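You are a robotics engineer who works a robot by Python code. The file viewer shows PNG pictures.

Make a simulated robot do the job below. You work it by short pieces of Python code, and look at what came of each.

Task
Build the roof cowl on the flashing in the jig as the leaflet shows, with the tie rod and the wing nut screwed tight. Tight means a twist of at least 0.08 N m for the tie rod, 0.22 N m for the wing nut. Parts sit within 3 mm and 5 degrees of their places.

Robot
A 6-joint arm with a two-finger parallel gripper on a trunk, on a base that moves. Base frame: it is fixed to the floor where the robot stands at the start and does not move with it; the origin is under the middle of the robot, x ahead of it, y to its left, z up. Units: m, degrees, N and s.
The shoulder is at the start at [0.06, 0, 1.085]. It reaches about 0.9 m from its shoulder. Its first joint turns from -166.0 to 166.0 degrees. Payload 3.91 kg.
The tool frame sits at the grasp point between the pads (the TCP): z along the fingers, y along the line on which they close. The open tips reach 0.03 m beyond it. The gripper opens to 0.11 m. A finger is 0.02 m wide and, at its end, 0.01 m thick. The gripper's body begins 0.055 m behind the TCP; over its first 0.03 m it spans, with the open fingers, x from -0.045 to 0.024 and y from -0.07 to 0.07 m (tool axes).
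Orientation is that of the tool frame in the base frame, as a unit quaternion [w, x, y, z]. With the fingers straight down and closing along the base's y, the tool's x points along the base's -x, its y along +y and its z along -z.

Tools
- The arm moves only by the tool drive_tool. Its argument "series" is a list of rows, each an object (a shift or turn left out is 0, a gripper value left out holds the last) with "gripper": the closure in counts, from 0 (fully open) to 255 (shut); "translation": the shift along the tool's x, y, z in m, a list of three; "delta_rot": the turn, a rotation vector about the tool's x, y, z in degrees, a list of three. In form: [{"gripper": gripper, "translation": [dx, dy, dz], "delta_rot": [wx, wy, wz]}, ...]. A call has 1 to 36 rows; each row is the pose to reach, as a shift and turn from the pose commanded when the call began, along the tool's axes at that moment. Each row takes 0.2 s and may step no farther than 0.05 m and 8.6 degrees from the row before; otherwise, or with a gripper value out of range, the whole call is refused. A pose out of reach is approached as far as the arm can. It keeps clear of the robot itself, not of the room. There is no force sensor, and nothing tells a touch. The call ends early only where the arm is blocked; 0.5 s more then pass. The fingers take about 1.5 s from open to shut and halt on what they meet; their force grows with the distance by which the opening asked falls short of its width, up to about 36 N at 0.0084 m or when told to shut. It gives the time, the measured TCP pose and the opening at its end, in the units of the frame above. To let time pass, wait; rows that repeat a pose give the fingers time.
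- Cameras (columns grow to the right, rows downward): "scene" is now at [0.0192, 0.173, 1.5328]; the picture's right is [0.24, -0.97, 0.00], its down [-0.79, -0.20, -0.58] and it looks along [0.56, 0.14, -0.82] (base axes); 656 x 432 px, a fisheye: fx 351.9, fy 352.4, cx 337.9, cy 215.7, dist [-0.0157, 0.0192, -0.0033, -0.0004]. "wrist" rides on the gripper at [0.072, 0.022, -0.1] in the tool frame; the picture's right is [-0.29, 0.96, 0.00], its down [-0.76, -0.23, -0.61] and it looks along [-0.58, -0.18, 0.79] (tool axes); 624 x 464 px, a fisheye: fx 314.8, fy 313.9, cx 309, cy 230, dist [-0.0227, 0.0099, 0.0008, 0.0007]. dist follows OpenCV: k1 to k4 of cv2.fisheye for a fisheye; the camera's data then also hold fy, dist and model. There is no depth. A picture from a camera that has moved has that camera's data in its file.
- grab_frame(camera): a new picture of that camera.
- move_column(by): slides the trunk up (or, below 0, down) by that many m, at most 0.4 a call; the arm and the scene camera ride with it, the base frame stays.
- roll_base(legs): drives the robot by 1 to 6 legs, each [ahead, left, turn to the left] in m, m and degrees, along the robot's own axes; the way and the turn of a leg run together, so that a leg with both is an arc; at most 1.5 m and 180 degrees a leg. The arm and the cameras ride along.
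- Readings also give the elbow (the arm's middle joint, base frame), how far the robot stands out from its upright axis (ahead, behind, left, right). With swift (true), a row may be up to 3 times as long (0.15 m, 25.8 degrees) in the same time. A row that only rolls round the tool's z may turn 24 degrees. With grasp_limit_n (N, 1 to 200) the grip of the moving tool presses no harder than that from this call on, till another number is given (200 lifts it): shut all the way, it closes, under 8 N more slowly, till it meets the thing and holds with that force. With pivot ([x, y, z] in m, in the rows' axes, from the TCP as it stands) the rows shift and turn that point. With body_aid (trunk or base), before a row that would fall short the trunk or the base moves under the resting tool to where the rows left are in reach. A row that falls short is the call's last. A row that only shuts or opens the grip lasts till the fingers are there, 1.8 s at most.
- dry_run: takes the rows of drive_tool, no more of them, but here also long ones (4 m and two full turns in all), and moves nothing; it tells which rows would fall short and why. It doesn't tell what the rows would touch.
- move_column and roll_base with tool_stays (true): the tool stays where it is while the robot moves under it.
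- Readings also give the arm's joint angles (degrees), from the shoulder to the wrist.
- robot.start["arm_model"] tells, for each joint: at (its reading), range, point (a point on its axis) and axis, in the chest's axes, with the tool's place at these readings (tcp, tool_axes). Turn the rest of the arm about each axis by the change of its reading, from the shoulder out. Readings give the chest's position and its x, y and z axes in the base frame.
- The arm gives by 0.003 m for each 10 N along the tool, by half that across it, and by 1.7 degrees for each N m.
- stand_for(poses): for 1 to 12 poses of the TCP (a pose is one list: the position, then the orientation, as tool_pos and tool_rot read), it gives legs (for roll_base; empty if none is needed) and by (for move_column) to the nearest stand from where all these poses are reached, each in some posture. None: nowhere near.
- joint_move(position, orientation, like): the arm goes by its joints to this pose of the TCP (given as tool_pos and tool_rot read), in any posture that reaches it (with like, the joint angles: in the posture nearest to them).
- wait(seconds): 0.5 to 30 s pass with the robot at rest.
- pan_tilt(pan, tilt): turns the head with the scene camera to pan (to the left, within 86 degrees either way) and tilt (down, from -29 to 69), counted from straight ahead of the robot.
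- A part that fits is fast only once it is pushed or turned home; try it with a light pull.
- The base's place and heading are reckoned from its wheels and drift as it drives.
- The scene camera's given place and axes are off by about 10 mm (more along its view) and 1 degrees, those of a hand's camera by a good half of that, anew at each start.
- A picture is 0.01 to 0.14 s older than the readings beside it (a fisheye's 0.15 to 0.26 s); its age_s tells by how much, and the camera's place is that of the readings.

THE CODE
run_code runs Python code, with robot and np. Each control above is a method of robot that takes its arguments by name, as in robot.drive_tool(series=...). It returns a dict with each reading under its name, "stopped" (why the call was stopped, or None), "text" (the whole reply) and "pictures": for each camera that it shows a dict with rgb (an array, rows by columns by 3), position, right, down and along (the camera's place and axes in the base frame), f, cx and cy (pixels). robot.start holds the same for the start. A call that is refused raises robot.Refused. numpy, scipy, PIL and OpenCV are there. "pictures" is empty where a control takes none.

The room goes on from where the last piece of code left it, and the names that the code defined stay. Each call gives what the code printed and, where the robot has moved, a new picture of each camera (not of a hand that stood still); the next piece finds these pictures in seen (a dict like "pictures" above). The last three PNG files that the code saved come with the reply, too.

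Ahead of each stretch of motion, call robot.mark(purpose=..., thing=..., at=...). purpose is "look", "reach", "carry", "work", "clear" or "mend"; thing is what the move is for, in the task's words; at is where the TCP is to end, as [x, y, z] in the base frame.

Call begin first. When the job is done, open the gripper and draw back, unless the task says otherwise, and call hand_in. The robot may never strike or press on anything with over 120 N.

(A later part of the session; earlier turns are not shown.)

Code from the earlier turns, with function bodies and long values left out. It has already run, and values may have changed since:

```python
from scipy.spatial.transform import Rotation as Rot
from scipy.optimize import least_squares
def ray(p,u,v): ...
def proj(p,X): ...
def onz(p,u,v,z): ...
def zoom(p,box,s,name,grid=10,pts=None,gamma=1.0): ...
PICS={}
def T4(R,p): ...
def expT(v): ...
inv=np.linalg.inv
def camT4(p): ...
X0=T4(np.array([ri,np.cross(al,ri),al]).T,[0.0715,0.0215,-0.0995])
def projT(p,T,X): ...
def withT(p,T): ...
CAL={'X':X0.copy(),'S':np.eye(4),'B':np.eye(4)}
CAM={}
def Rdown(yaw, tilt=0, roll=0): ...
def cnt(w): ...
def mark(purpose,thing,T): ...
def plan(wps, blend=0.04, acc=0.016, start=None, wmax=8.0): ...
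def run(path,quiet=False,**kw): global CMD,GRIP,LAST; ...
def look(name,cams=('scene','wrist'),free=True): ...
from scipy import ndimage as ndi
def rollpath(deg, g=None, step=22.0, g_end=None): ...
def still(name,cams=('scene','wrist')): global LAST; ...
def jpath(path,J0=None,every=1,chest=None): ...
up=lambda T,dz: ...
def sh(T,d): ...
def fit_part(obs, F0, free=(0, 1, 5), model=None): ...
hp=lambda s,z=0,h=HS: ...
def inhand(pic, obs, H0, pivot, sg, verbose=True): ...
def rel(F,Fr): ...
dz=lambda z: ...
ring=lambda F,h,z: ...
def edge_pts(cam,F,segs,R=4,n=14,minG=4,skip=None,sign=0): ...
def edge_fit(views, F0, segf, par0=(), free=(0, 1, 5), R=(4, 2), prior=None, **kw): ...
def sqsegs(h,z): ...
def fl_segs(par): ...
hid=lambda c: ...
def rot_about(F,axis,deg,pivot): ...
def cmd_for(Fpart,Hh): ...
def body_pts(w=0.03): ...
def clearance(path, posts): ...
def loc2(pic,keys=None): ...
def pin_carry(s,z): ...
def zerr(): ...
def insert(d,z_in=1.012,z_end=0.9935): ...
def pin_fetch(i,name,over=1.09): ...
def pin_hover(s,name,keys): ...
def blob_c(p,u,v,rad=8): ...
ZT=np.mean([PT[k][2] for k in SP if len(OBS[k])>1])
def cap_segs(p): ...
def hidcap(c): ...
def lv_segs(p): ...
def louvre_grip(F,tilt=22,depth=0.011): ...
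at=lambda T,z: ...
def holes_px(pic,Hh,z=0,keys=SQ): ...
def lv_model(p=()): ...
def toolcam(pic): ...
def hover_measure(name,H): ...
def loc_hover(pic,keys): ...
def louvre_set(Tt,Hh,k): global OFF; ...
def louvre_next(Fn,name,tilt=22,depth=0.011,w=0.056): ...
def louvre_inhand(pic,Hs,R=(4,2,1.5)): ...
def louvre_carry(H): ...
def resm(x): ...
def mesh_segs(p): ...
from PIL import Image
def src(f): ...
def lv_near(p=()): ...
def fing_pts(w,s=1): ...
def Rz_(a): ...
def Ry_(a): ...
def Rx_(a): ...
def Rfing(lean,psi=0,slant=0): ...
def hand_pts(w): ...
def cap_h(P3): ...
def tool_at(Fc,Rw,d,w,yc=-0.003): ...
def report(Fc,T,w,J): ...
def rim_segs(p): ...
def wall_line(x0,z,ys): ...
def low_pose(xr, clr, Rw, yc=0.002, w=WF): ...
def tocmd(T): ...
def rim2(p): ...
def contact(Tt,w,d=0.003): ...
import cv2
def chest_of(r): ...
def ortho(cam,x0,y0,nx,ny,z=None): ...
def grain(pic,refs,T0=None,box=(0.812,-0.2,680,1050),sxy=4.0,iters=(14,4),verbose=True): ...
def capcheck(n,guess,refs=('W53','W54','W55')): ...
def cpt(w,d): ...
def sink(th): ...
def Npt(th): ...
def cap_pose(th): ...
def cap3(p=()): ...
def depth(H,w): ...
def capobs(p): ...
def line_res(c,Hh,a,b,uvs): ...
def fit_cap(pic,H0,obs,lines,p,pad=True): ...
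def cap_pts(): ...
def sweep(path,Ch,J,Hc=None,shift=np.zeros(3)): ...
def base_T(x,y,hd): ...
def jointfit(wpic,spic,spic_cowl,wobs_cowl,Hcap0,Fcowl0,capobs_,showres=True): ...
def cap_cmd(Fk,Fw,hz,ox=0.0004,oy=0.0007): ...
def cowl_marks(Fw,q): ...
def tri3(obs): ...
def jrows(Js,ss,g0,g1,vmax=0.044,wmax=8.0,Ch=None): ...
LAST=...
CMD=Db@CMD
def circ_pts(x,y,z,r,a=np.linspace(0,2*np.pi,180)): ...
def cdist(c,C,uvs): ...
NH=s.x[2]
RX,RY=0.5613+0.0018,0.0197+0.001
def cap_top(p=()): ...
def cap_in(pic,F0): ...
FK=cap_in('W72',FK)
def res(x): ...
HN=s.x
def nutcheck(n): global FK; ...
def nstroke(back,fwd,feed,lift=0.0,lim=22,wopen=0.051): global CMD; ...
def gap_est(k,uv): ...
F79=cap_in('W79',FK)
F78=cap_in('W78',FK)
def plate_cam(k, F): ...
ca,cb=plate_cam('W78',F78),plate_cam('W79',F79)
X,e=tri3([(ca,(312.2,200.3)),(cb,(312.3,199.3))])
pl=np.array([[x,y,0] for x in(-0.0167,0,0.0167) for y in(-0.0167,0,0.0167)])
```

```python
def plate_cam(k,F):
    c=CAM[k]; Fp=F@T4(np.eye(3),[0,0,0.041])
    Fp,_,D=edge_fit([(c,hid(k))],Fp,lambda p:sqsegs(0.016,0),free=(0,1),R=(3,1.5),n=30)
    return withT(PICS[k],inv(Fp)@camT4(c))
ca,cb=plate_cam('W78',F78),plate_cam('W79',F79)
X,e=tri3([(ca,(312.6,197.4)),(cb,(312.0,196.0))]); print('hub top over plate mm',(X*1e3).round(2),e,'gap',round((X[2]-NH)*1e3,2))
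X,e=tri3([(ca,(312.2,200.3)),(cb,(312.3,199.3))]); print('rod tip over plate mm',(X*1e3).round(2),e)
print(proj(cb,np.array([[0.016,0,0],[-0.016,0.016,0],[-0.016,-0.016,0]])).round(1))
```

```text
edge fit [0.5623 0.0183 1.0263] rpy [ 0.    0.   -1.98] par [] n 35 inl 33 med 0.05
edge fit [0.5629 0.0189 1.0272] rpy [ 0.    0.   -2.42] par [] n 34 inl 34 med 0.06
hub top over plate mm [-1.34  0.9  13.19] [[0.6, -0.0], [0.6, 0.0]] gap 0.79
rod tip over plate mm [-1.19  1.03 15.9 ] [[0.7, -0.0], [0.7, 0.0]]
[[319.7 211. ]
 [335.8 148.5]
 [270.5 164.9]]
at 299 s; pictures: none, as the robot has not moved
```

```python
def turn(deg,feed=0.0,**kw):
    global CMD
    C1=CMD.copy()
    if feed:
        C2=C1@expT([0,0,feed,0,0,np.radians(8)]); CMD=C2; p=[(C2,255)]+rollpath(deg-8,255); CMD=C1
    else: p=rollpath(deg,255)
    return run(p,**kw)
def wing(k,uv_far):
    # angle of the wings against the pads' plane (positive: ahead), from the far wing's tip
    q=onz(toolcam(k),*uv_far,0.0135); return round(np.degrees(np.arctan2(-(q[1]-HN[1]),-(q[0]-HN[0]))),1)
print('wing 72',wing('W72',(327,241.5)),'78',wing('W78',(309.3,243)),'79',wing('W79',(305.5,242.5)))
turn(140,0.0006)
q=nutcheck('80')
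```

```text
wing 72 -2.7 78 21.3 79 26.5
t 301.5 rows 9 cmd [0.5629 0.0209 1.0602] ypr [-141.   -0.    0.] err mm [-0.3 -2.2  1.9] deg [-0.34 -0.03  0.41] w 0.0163 J [18.3, 13.9, 0.0, 103.0, -0.3, 63.1, 123.0] trunk 0.065 
cam-read err mm [-1.6 -3.6  1.3] [-0.35  0.35  0.52]
edge fit [0.5631 0.018  0.9864] rpy [ 0.    0.   -2.43] par [] n 109 inl 85 med 0.2
plate centre in tool [ 0.1  0.9 34.8] zerr 1.9 cmd z 1.0602 true z (old frame) 1.0618 w 0.0163
at 302 s; pictures: scene, wrist, a.png
```

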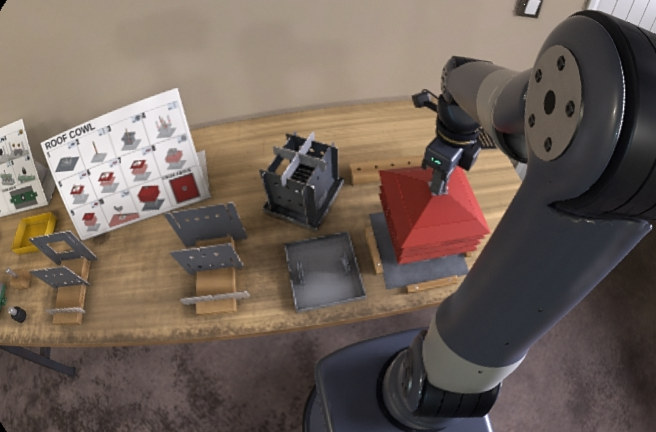

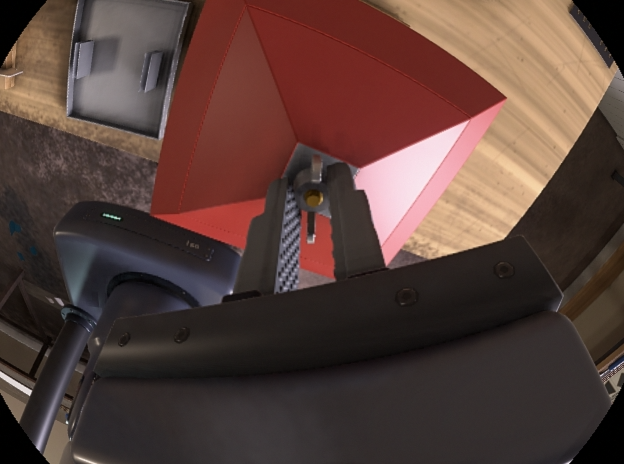

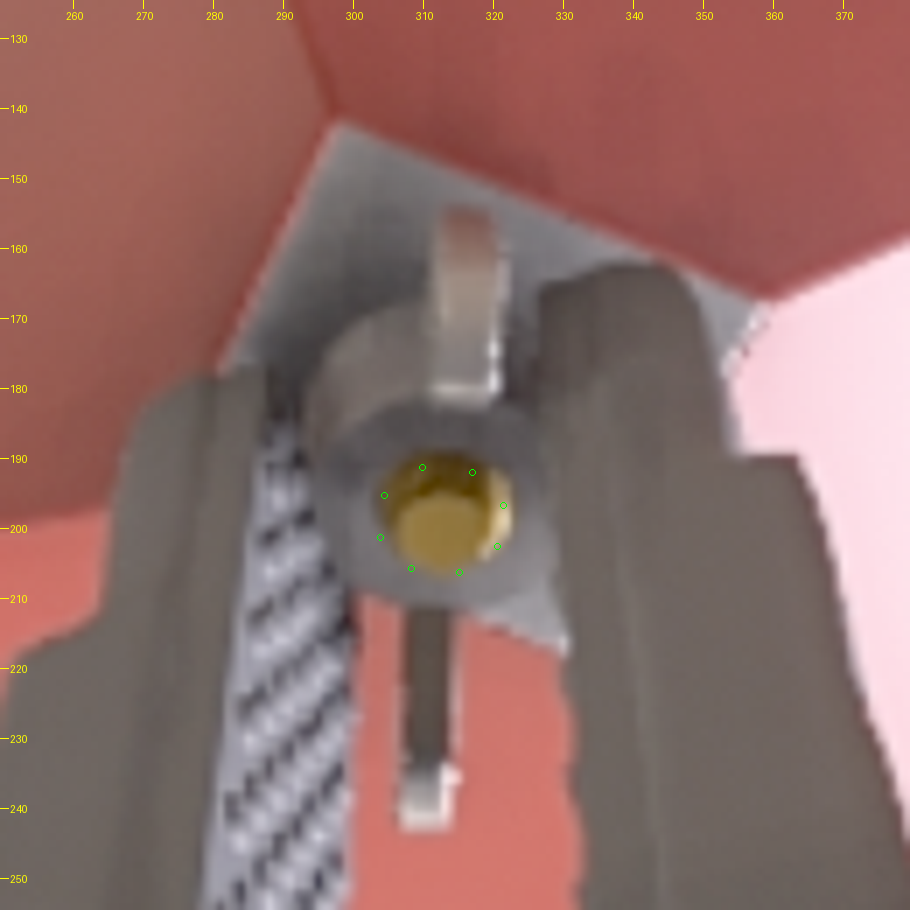

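```python
print(wing('W80',(310.3,242.8)))
turn(45)
q=nutcheck('81')
```

```text
20.0
t 303.1 rows 4 cmd [0.5629 0.0209 1.0602] ypr [174.  -0.   0.] err mm [-0.6 -2.2  1.8] deg [-0.03 -0.11  0.26] w 0.0163 J [18.6, 13.9, 0.0, 103.1, 0.0, 62.9, 167.6] trunk 0.065 
cam-read err mm [-1.9 -2.6  2.2] [0.05 0.04 0.34]
edge fit [0.5626 0.018  0.9857] rpy [ 0.    0.   -1.97] par [] n 110 inl 76 med 0.23
plate centre in tool [ 0.2  1.  35.3] zerr 1.8 cmd z 1.0602 true z (old frame) 1.0623 w 0.0163
at 304 s; pictures: scene, wrist, a.png
```

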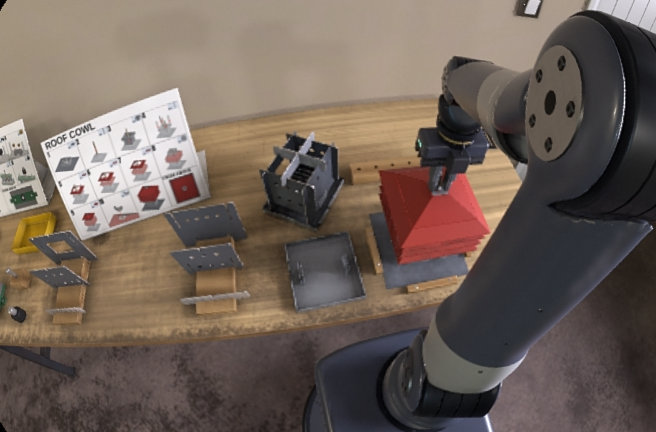

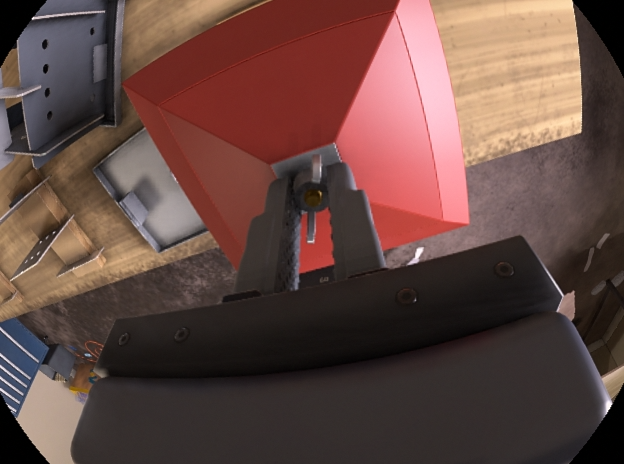

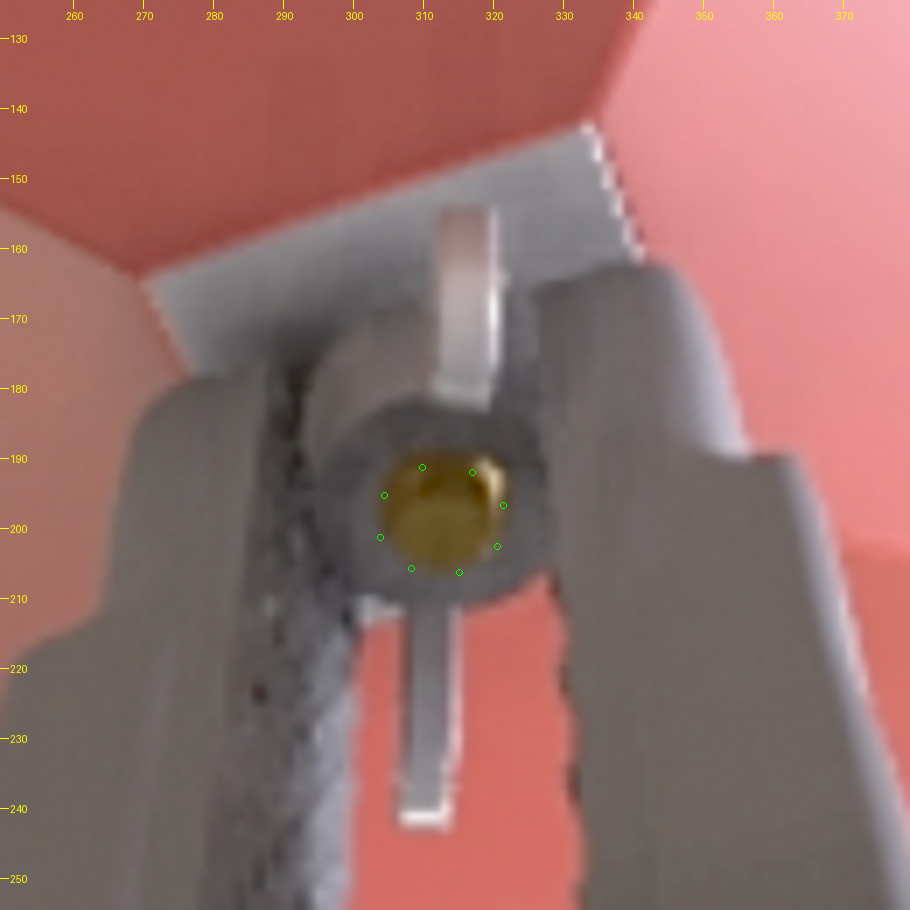

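```python
nstroke(187,75,0.0002,lim=12)
q=nutcheck('82')
```

```text
regrip w 0.0172 J6 -19.0
t 310.8 rows 6 cmd [0.5629 0.0209 1.06  ] ypr [-74.  -0.   0.] err mm [-1.1 -0.5  1.6] deg [0.  0.  0.1] w 0.0167 J [18.5, 14.0, 0.0, 103.0, 0.0, 63.0, 55.9] trunk 0.065 
cam-read err mm [-1.9 -2.9  0.5] [-0.21  0.06  0.36]
edge fit [0.563  0.0196 0.9872] rpy [ 0.    0.   -2.15] par [] n 107 inl 77 med 0.3
plate centre in tool [-1.2  0.9 33.4] zerr 1.6 cmd z 1.06 true z (old frame) 1.0604 w 0.0167
at 311 s; pictures: scene, wrist, a.png
```

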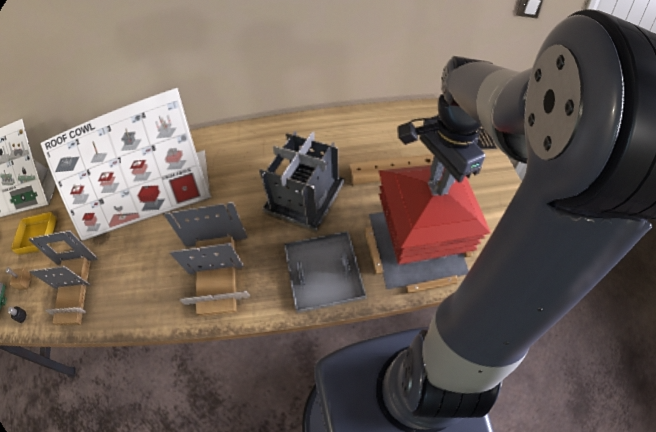

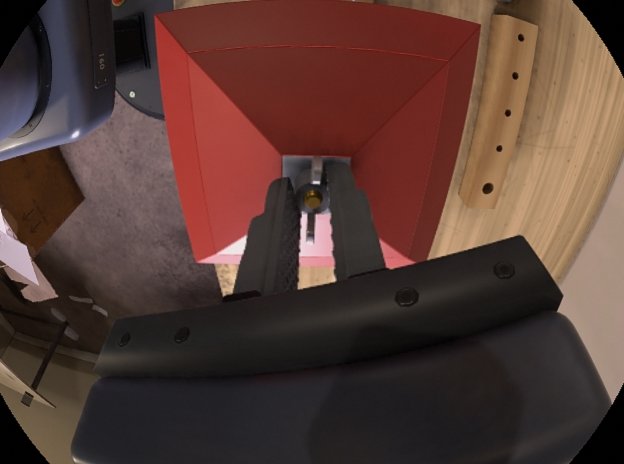

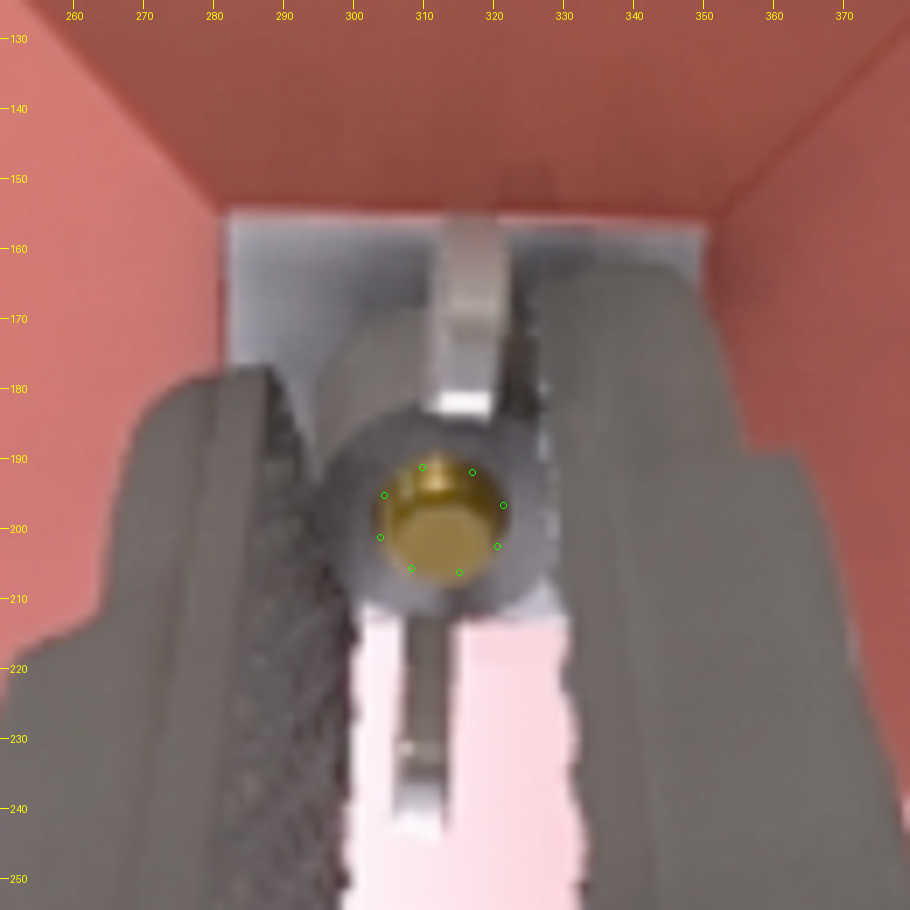

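```python
turn(60)
q=nutcheck('83')
```

```text
t 312.4 rows 4 cmd [0.5629 0.0209 1.06  ] ypr [-134.   -0.    0.] err mm [-1.1 -0.4  1.5] deg [-0.24  0.08  0.15] w 0.0167 J [18.3, 14.1, 0.0, 103.0, -0.2, 63.0, 116.1] trunk 0.065 
cam-read err mm [-0.8 -3.3 -0.7] [-0.23  0.19  0.3 ]
edge fit [0.5624 0.0198 0.9869] rpy [ 0.    0.   -2.55] par [] n 107 inl 79 med 0.27
plate centre in tool [-0.1  0.9 33.6] zerr 1.5 cmd z 1.06 true z (old frame) 1.0606 w 0.0167
at 313 s; pictures: scene, wrist, a.png
```

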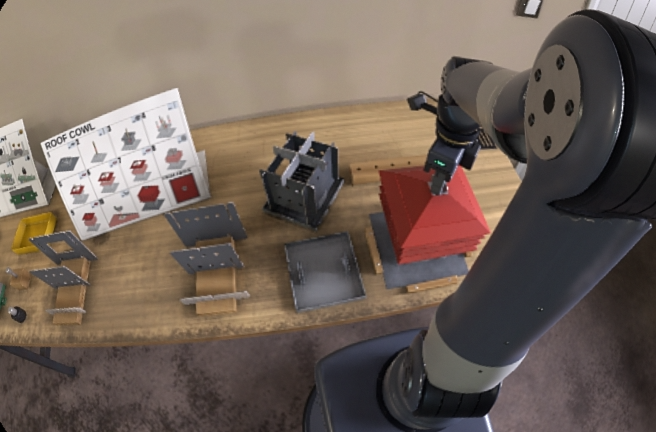

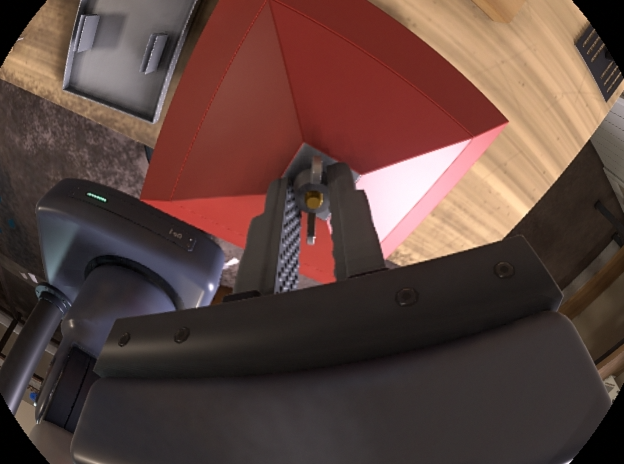

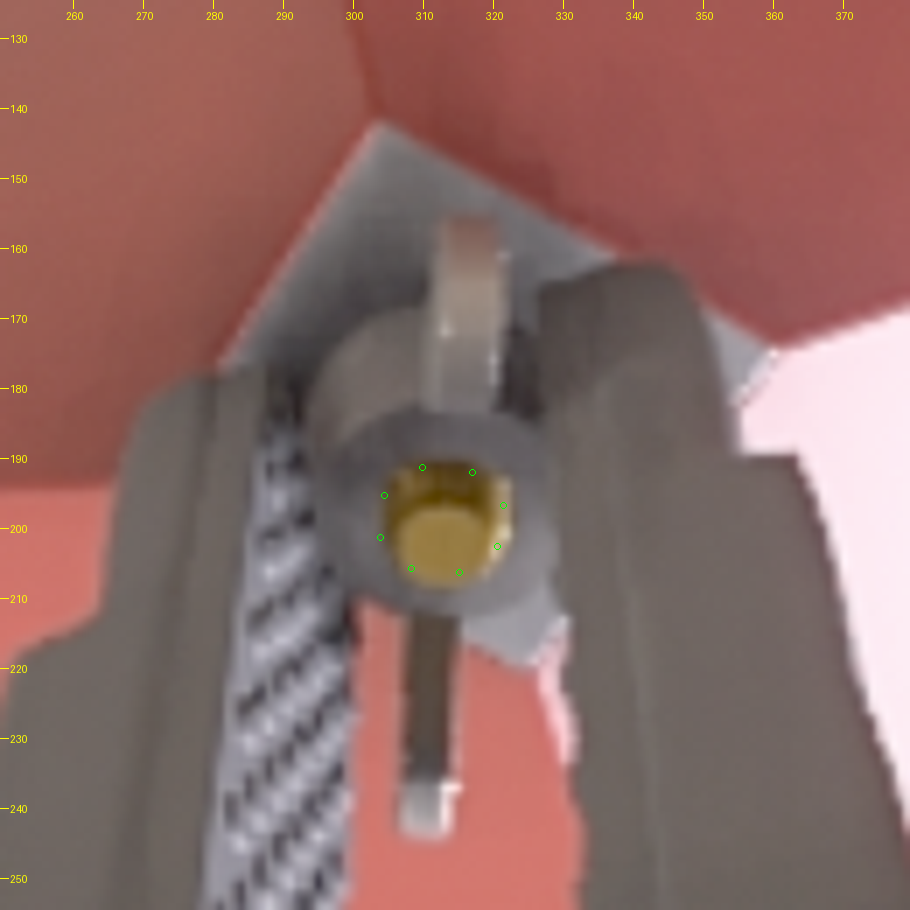

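```python
turn(52)
q=nutcheck('84')
```

```text
t 314.5 rows 4 cmd [0.5629 0.0209 1.06  ] ypr [174.  -0.   0.] err mm [-1.  -0.4  1.6] deg [0.03 0.11 0.15] w 0.0168 J [18.4, 14.0, 0.0, 103.0, -0.1, 63.0, 168.0] trunk 0.065 
cam-read err mm [-0.2 -3.4  1.1] [0.01 0.19 0.41]
edge fit [0.5615 0.0195 0.986 ] rpy [ 0.    0.   -2.08] par [] n 105 inl 81 med 0.19
plate centre in tool [-0.2  1.1 34.9] zerr 1.9 cmd z 1.06 true z (old frame) 1.0619 w 0.0167
at 315 s; pictures: scene, wrist, a.png
```

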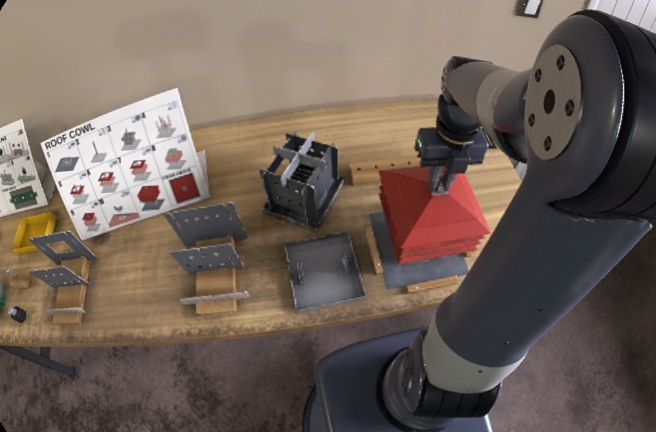

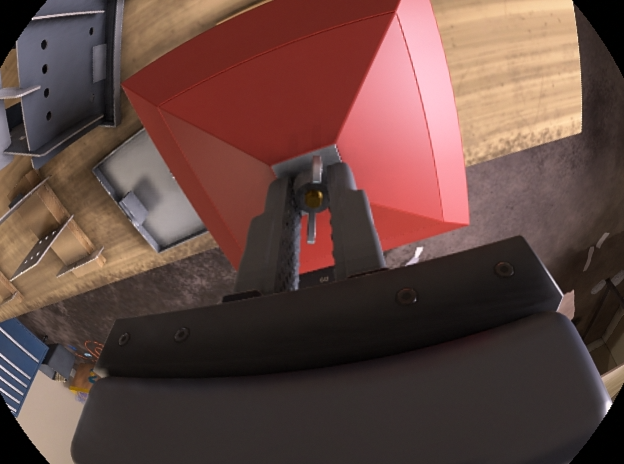

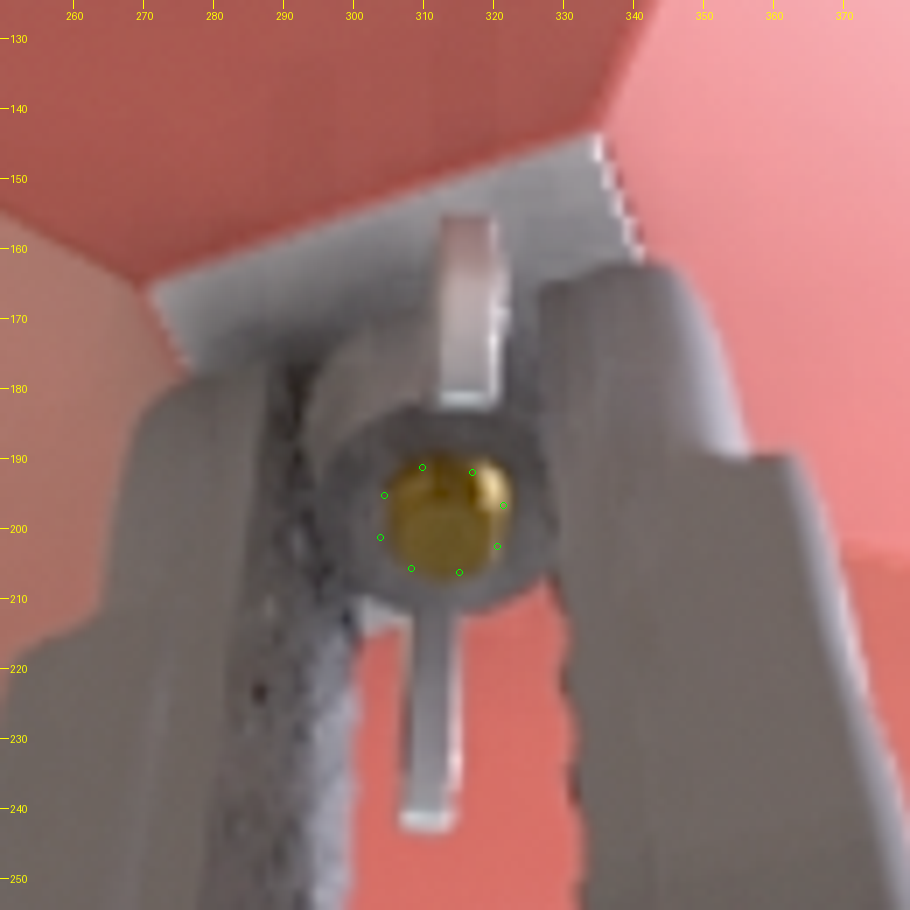

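```python
nstroke(335,110,0.0003,lim=12)
q=nutcheck('85')
```

```text
regrip w 0.0175 J6 -166.7
t 324.1 rows 7 cmd [0.5629 0.0209 1.0597] ypr [39. -0.  0.] err mm [-1.9 -1.5  3.2] deg [-0.34 -0.03 -0.  ] w 0.0163 J [18.3, 13.9, 0.0, 103.0, -0.3, 63.1, -56.7] trunk 0.065 
cam-read err mm [-1.5 -1.9  2.2] [-0.26 -0.03  0.28]
edge fit [0.562  0.0189 0.9873] rpy [ 0.    0.   -2.23] par [] n 107 inl 82 med 0.26
plate centre in tool [-0.5 -1.  34.6] zerr 3.2 cmd z 1.0597 true z (old frame) 1.0616 w 0.0163
at 325 s; pictures: scene, wrist, a.png
```

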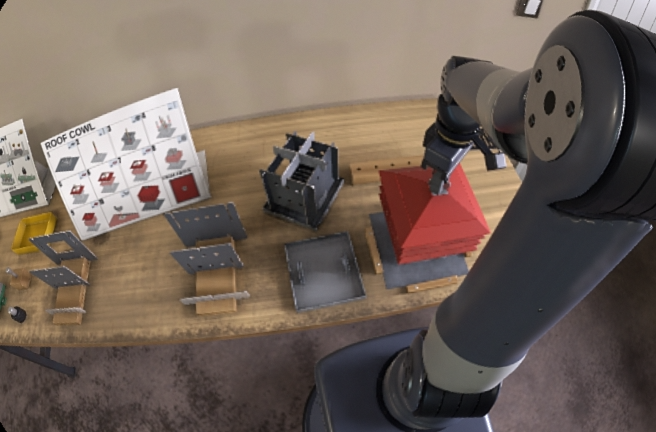

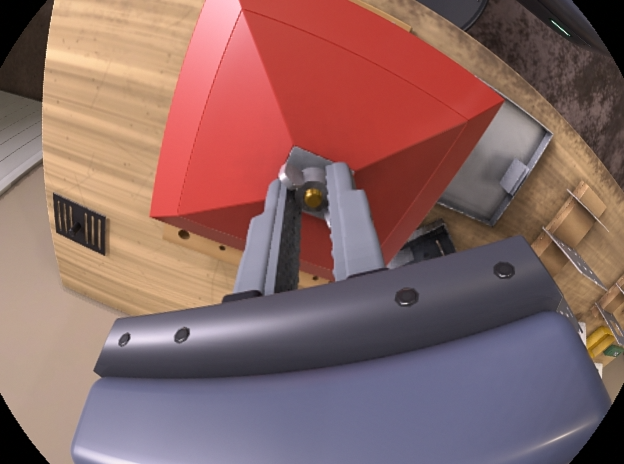

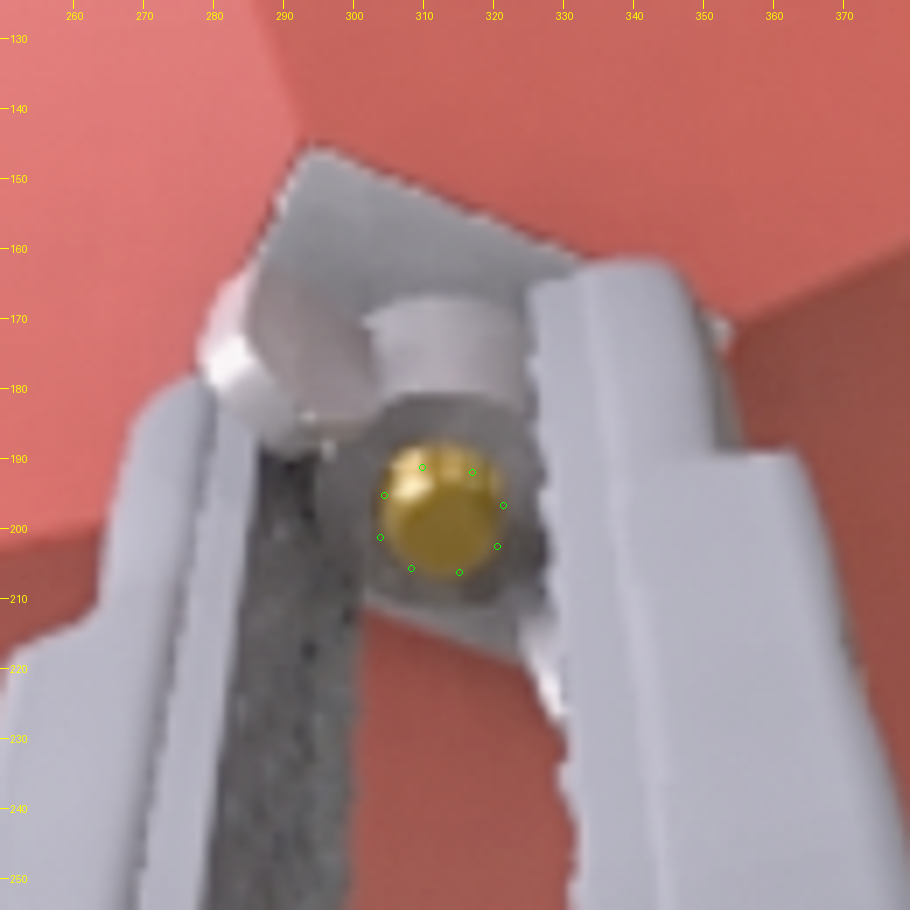

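```python
for i in range(7):
    r=turn(30)
    if r['stopped'] or r['grip_width']>0.0170 or r['joint angles'][-1]>140: break
q=nutcheck('86')
```

```text
t 325.5 rows 3 cmd [0.5629 0.0209 1.0597] ypr [ 9. -0.  0.] err mm [-2.  -1.5  3.1] deg [-0.06 -0.34  0.2 ] w 0.0163 J [18.4, 13.7, 0.0, 103.2, -0.1, 62.7, -27.0] trunk 0.065 
t 326.4 rows 3 cmd [0.5629 0.0209 1.0597] ypr [-21.  -0.   0.] err mm [-1.9 -1.5  3.1] deg [-0.05 -0.1   0.45] w 0.0163 J [18.4, 13.9, 0.0, 103.0, -0.1, 63.0, 2.8] trunk 0.065 
t 327.5 rows 3 cmd [0.5629 0.0209 1.0597] ypr [-51.  -0.   0.] err mm [-2.2 -0.8  2.8] deg [ 0.09 -0.07  0.16] w 0.0164 J [18.5, 13.9, 0.0, 102.9, 0.1, 63.0, 32.8] trunk 0.065 
t 328.6 rows 3 cmd [0.5629 0.0209 1.0597] ypr [-81.  -0.   0.] err mm [-2.4 -0.6  2.9] deg [ 0.07 -0.09  0.43] w 0.0167 J [18.5, 13.9, 0.0, 102.9, 0.0, 63.1, 62.7] trunk 0.065 
t 329.6 rows 3 cmd [0.5629 0.0209 1.0597] ypr [-111.   -0.    0.] err mm [-2.7 -0.6  2.9] deg [-0.07 -0.15  0.38] w 0.0168 J [18.5, 13.8, 0.0, 103.1, 0.0, 62.9, 92.6] trunk 0.065 
t 330.6 rows 3 cmd [0.5629 0.0209 1.0597] ypr [-141.   -0.    0.] err mm [-2.5 -0.5  2.9] deg [-0.02  0.23  0.57] w 0.0168 J [18.3, 14.0, 0.0, 102.9, -0.2, 63.2, 122.8] trunk 0.065 
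t 331.5 rows 3 cmd [0.5629 0.0209 1.0597] ypr [-171.   -0.    0.] err mm [-2.5 -0.5  2.8] deg [-0.11  0.02  0.81] w 0.0176 J [18.4, 14.0, 0.0, 102.9, -0.1, 63.2, 152.4] trunk 0.065 
cam-read err mm [-1.  -2.3  1.6] [-0.16  0.17  0.74]
edge fit [0.5607 0.0195 0.9865] rpy [ 0.    0.   -2.27] par [] n 117 inl 91 med 0.23
plate centre in tool [ 0.1  1.  35. ] zerr 2.8 cmd z 1.0597 true z (old frame) 1.062 w 0.0176
at 332 s; pictures: scene, wrist, a.png
```

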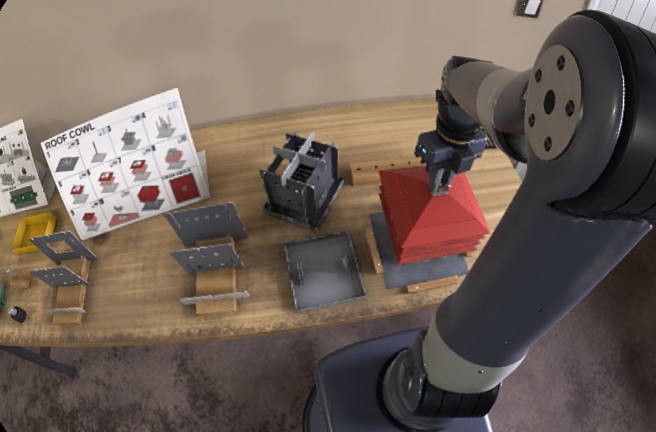

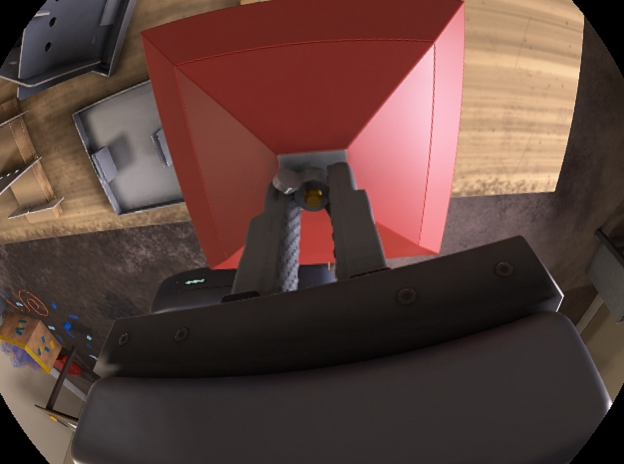

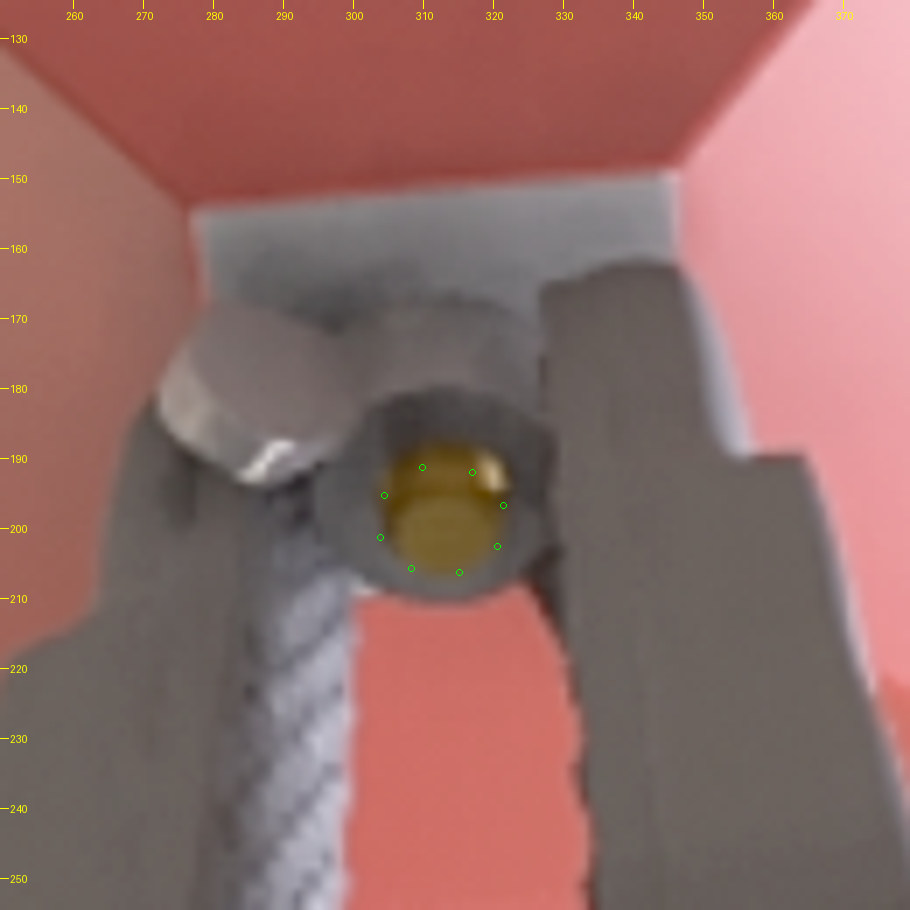

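```python
run([(CMD@expT([0,0,0,0,0,np.radians(a)]),255) for a in (2,6,10,13.5,16)],grasp_limit_n=22)
q=nutcheck('87')
def yaw_vs(k,refs):
    # hand's lag in yaw, by the fixed jig-side landmarks of the bench (rack holes, bench edge are far; use the cap and the grain)
    return None
for k in ('76','77','78','81','84','85','86','87'):
    p=PICS['W'+k]; Tc=camT4(p)@inv(X0); a=np.degrees(Rot.from_matrix(Tc[:3,:3]@p['cmd'][:3,:3].T).as_rotvec())[2]; b=np.degrees(Rot.from_matrix(p['tool'][:3,:3]@p['cmd'][:3,:3].T).as_rotvec())[2]
    print(k,'lag by camera pose %.2f by tool reading %.2f'%(a,b),'J6',p['J'][-1],'w',p['w'])
```

```text
t 333.3 rows 5 cmd [0.5629 0.0209 1.0597] ypr [173.  -0.   0.] err mm [-2.5 -0.5  2.8] deg [-0.14 -0.07  0.9 ] w 0.017 J [18.4, 13.9, 0.0, 102.9, -0.1, 63.1, 168.3] trunk 0.065 
cam-read err mm [-2.6 -2.4  1.7] [-0.03  0.21  0.78]
edge fit [0.5605 0.0194 0.9859] rpy [ 0.    0.   -2.09] par [] n 110 inl 77 med 0.21
plate centre in tool [ 0.1  1.1 35.6] zerr 2.8 cmd z 1.0597 true z (old frame) 1.0626 w 0.017
76 lag by camera pose 0.18 by tool reading 0.07 J6 167.0 w 0.017
77 lag by camera pose 0.50 by tool reading 0.43 J6 166.9 w 0.0167
78 lag by camera pose 0.31 by tool reading 0.32 J6 167.0 w 0.0166
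81 lag by camera pose 0.34 by tool reading 0.26 J6 167.8 w 0.0163
84 lag by camera pose 0.41 by tool reading 0.15 J6 167.9 w 0.0167
85 lag by camera pose 0.28 by tool reading 0.25 J6 -56.8 w 0.0163
86 lag by camera pose 0.74 by tool reading 0.67 J6 152.6 w 0.0176
87 lag by camera pose 0.78 by tool reading 0.68 J6 168.5 w 0.017
at 334 s; pictures: scene, wrist, a.png
```

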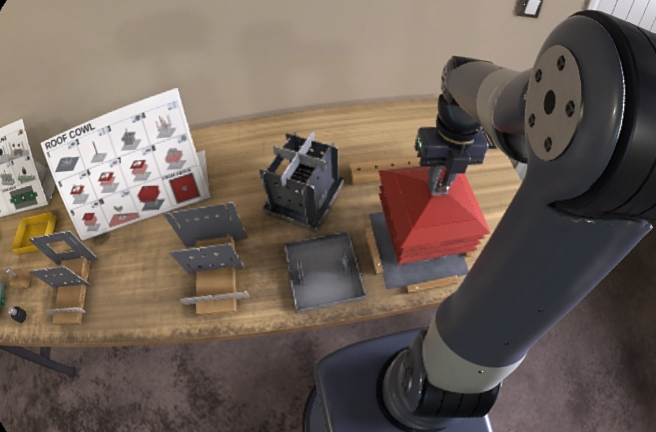

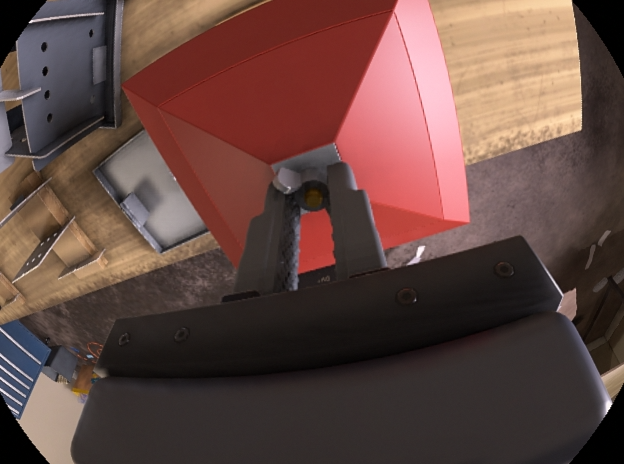

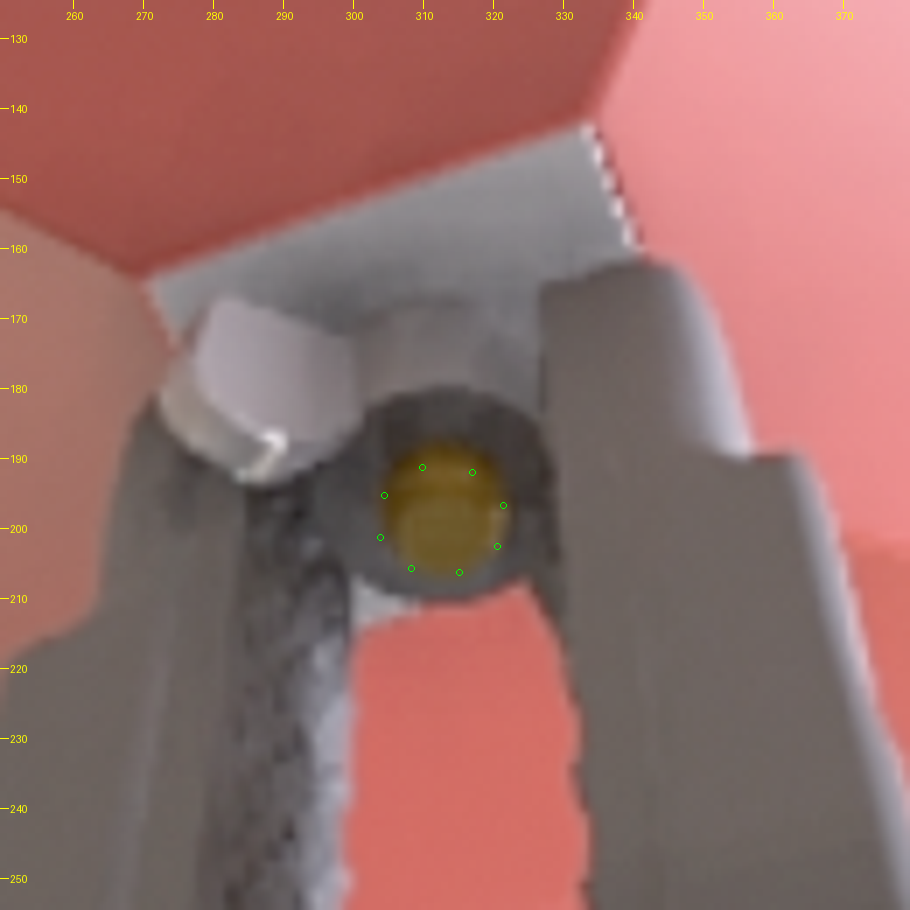

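```python
def relrot(ka,kb,show_=True):
    # hand motion between two wrist pictures from the still background (bench and floor)
    A,B=PICS[ka],PICS[kb]; ga,gb=[cv2.cvtColor(p['rgb'],cv2.COLOR_RGB2GRAY) for p in (A,B)]
    ca=CAM[ka]; im=A['rgb'].astype(float); red=ndi.binary_dilation((im[...,0]>1.6*im[...,1])|((im[...,0]>200)&(im[...,0]-im[...,1]>40)&(im[...,2]>=im[...,1]-5)),iterations=12)
    vv,uu=np.mgrid[:464,:624]; m=~red&(vv<222+(540-uu)*0.2)&(np.hypot(uu-309,vv-230)<320)&~((uu>215)&(uu<400)&(vv>130))
    p0=cv2.goodFeaturesToTrack(ga,400,0.004,6,mask=m.astype(np.uint8))[:,0]
    X=[];P0=[]
    for u,v in p0:
        q=onz(ca,u,v,ZT+0.005)
        if ray(ca,u,v)[2]>-0.25: continue
        if not(0.415<q[0]<1.08 and q[1]>-0.34): q=onz(ca,u,v,0)
        X.append(q);P0.append((u,v))
    X=np.array(X);P0=np.array(P0,np.float32); Ta=camT4(ca)@inv(CAL['X']); Tb=Ta@inv(A['cmd'])@B['cmd']
    g=projT(B,Tb@CAL['X'],X).astype(np.float32)
    p1,st,er=cv2.calcOpticalFlowPyrLK(ga,gb,P0,g.copy(),winSize=(15,15),maxLevel=1,flags=cv2.OPTFLOW_USE_INITIAL_FLOW); ok=st[:,0]>0
    s=least_squares(lambda x:np.r_[(projT(B,Tb@expT(x)@CAL['X'],X[ok])-p1[ok]).ravel()/0.2,x[:3]/0.001],np.zeros(6),x_scale=1e-3,loss='cauchy')
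    print(ka,kb,'n',ok.sum(),'med px',(np.median(abs(s.fun[:-3]))*0.2).round(2),'extra motion mm',(s.x[:3]*1e3).round(2),'deg',np.degrees(s.x[3:]).round(3),'-> twist N m %.3f'%(-np.degrees(s.x[5])/1.7))
    return -np.degrees(s.x[5])/1.7
for a,b in (('W76','W77'),('W76','W78'),('W76','W81'),('W76','W84'),('W76','W87'),('W84','W87')): relrot(a,b)
```

```text
W76 W77 n 399 med px 0.07 extra motion mm [-0.25 -0.01 -0.16] deg [-0.149 -0.067 -0.303] -> twist N m 0.178
W76 W78 n 399 med px 0.21 extra motion mm [-0.34  0.13  1.42] deg [-0.125 -0.101 -0.165] -> twist N m 0.097
W76 W81 n 399 med px 0.34 extra motion mm [-0.28  0.33  0.78] deg [ 0.064  0.053 -0.114] -> twist N m 0.067
W76 W84 n 399 med px 0.58 extra motion mm [0.24 0.24 1.32] deg [ 0.023 -0.125 -0.107] -> twist N m 0.063
W76 W87 n 398 med px 0.36 extra motion mm [0.11 0.07 0.05] deg [-0.049 -0.099 -0.58 ] -> twist N m 0.341
W84 W87 n 400 med px 0.17 extra motion mm [-0.22 -0.29 -1.13] deg [-0.08   0.029 -0.491] -> twist N m 0.289
at 334 s; pictures: none, as the robot has not moved
```

```python
run([(CMD.copy(),cnt(0.051))]); look('88',('wrist',))
tw=relrot('W88','W87')
zoom(PICS['W88'],(250,125,380,255),7,'a.png',grid=10,gamma=0.6)
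```

```text
t 335.1 rows 1 cmd [0.5629 0.0209 1.0597] ypr [173.  -0.   0.] err mm [-1.4 -2.   2.2] deg [-0.11  0.03  0.2 ] w 0.0512 J [18.5, 13.9, 0.0, 103.0, -0.1, 63.0, 168.9] trunk 0.065 
cam-read err mm [-1.2 -2.8  1.6] [-0.06  0.15  0.33]
W88 W87 n 393 med px 0.19 extra motion mm [-0.37  0.46 -0.37] deg [ 0.026  0.035 -0.53 ] -> twist N m 0.312
at 335 s; pictures: scene, wrist, a.png
```

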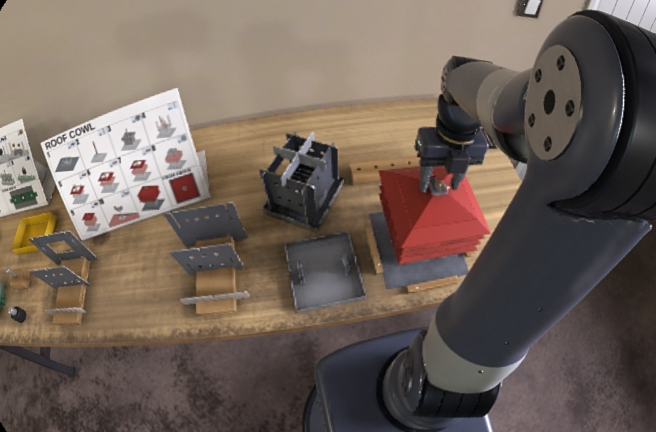

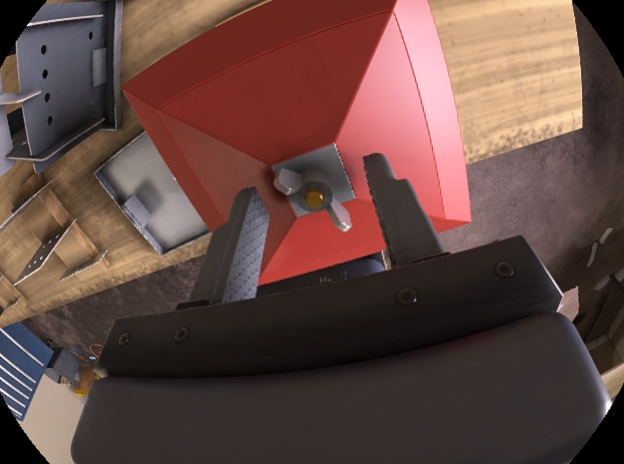

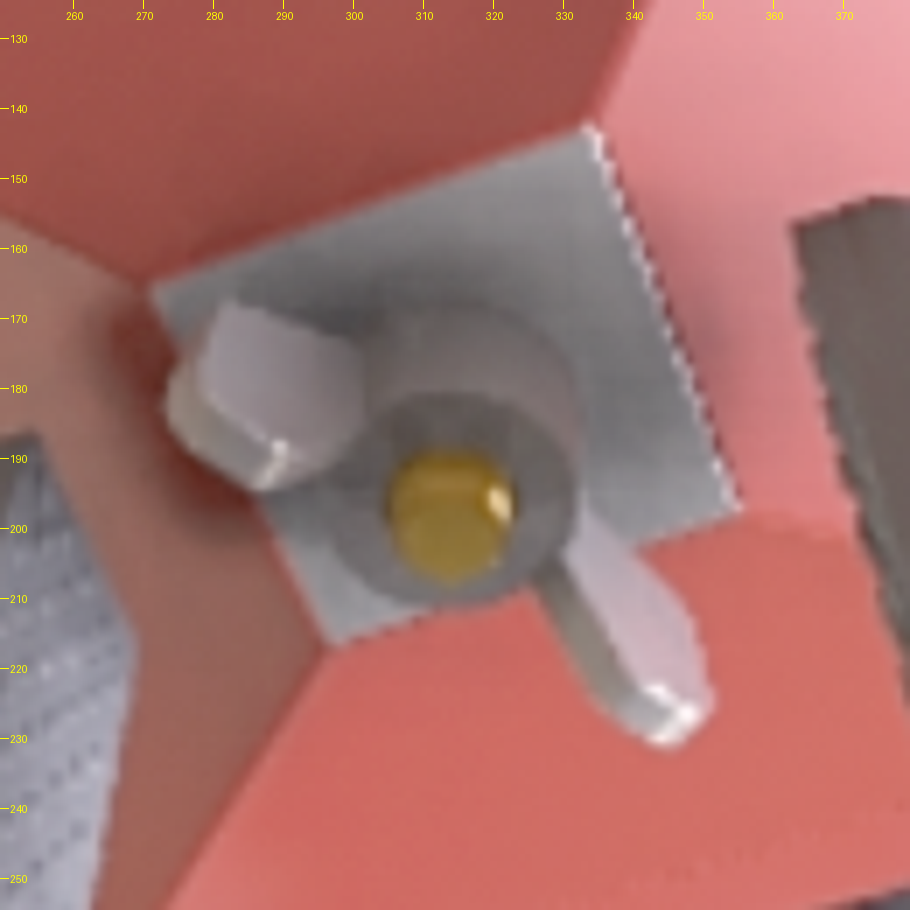

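```python
p=rollpath(-184,cnt(0.051)); run(p+[(p[-1][0],255)],quiet=True,grasp_limit_n=28); print(LAST['grip_width'],LAST['joint angles'])
look('89',('wrist',))
run([(CMD@expT([0,0,0,0,0,np.radians(a)]),255) for a in (3,10,18,26,32,35)])
q=nutcheck('90')
```

```text
0.0166 [18.4, 13.8, 0.0, 103.3, -0.1, 62.7, -15.2]
cam-read err mm [-1.  -1.2  0.2] [-0.22 -0.29  0.45]
t 340.8 rows 6 cmd [0.5629 0.0209 1.0597] ypr [-38.  -0.   0.] err mm [-1.1 -1.7  0.8] deg [-0.28 -0.23  3.46] w 0.0194 J [18.3, 13.9, 0.0, 103.2, -0.2, 62.7, 16.8] trunk 0.065 
cam-read err mm [-0.7 -2.   1.4] [-0.38 -0.28  3.45]
edge fit [0.5631 0.0186 0.986 ] rpy [ 0.    0.   -2.54] par [] n 121 inl 85 med 0.45
plate centre in tool [-1.3  0.1 33.5] zerr 0.8 cmd z 1.0597 true z (old frame) 1.0605 w 0.0194
at 341 s; pictures: scene, wrist, a.png
```

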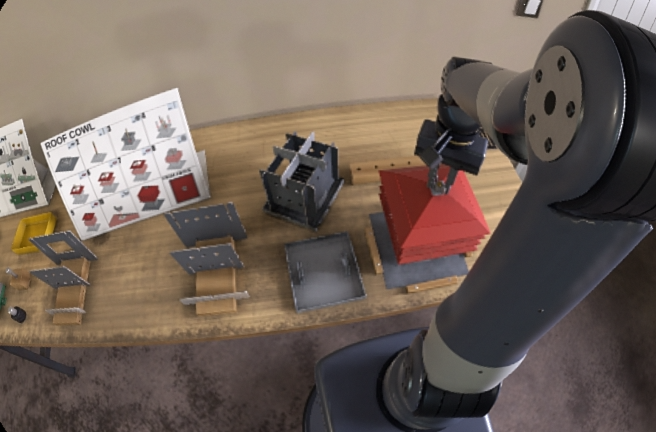

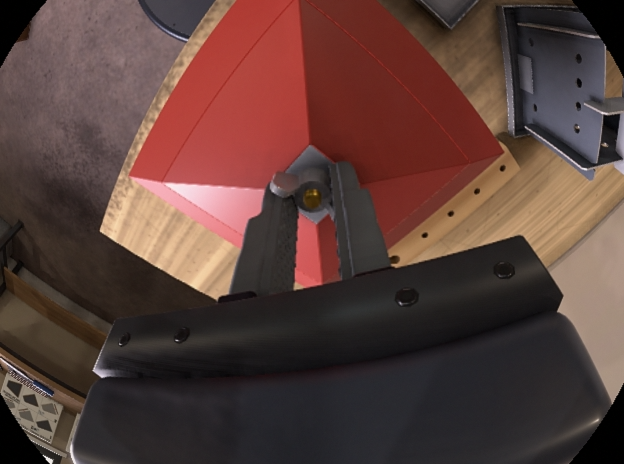

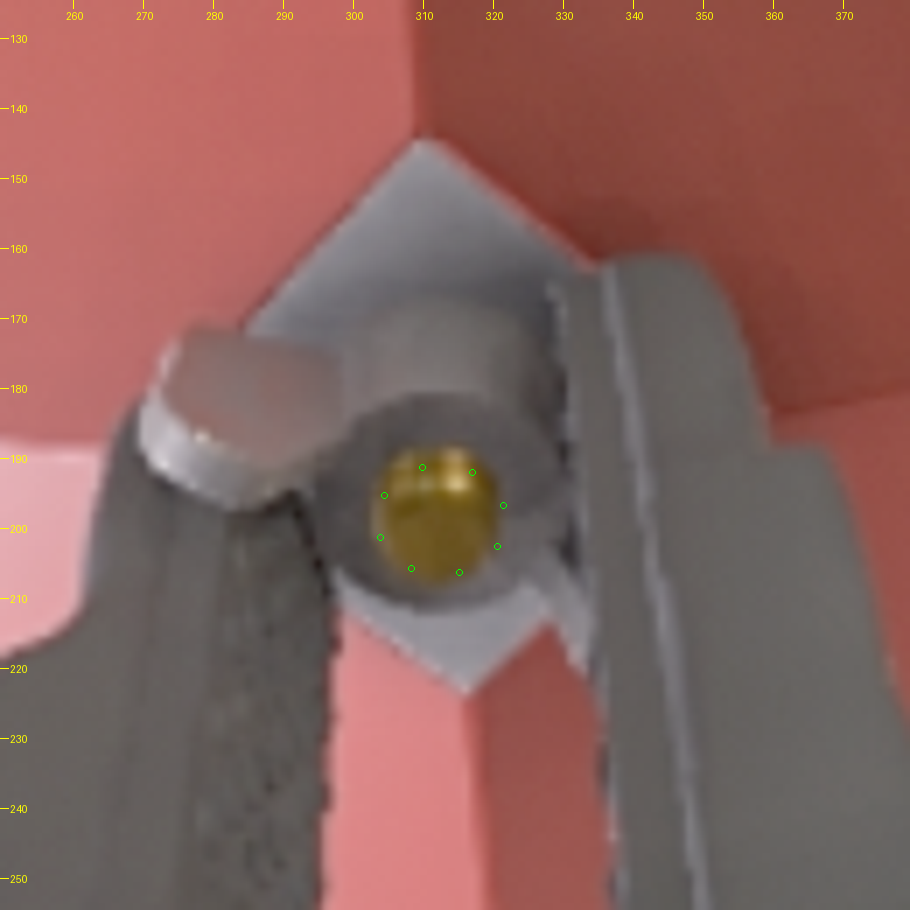

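```python
T1=CMD@expT([0,0,0,0,0,np.radians(-5)]); go=cnt(0.055)
Tend=T4(Rdown(-10),[0.52,RY,1.20])
mark('clear','wing nut',Tend)
p=[(T1,255),(T1,go)]+[(T,go) for T,g in plan([(sh(T1,[0,0,0.06]),0.025,go),(Tend,0.035,go)],blend=0.03,start=T1)]
run(p,grasp_limit_n=28); still('91')
Image.fromarray(PICS['W91']['rgb']).resize((1248,928),Image.LANCZOS).save('w.png')
Image.fromarray(PICS['S91']['rgb']).resize((1312,864),Image.LANCZOS).save('s.png')
```

```text
t 344.2 rows 11 cmd [0.52   0.0207 1.2   ] ypr [-10.  -0.   0.] err mm [-2.3 -1.1 -0.2] deg [-0.29 -0.14  0.19] w 0.0546 J [21.1, -0.2, 0.0, 92.4, -0.1, 87.7, -10.7] trunk 0.065 
cam-read err mm [-1.2 -2.1  0.7] [-0.22 -0.08  0.21]
at 345 s; pictures: scene, wrist, w.png, s.png
```

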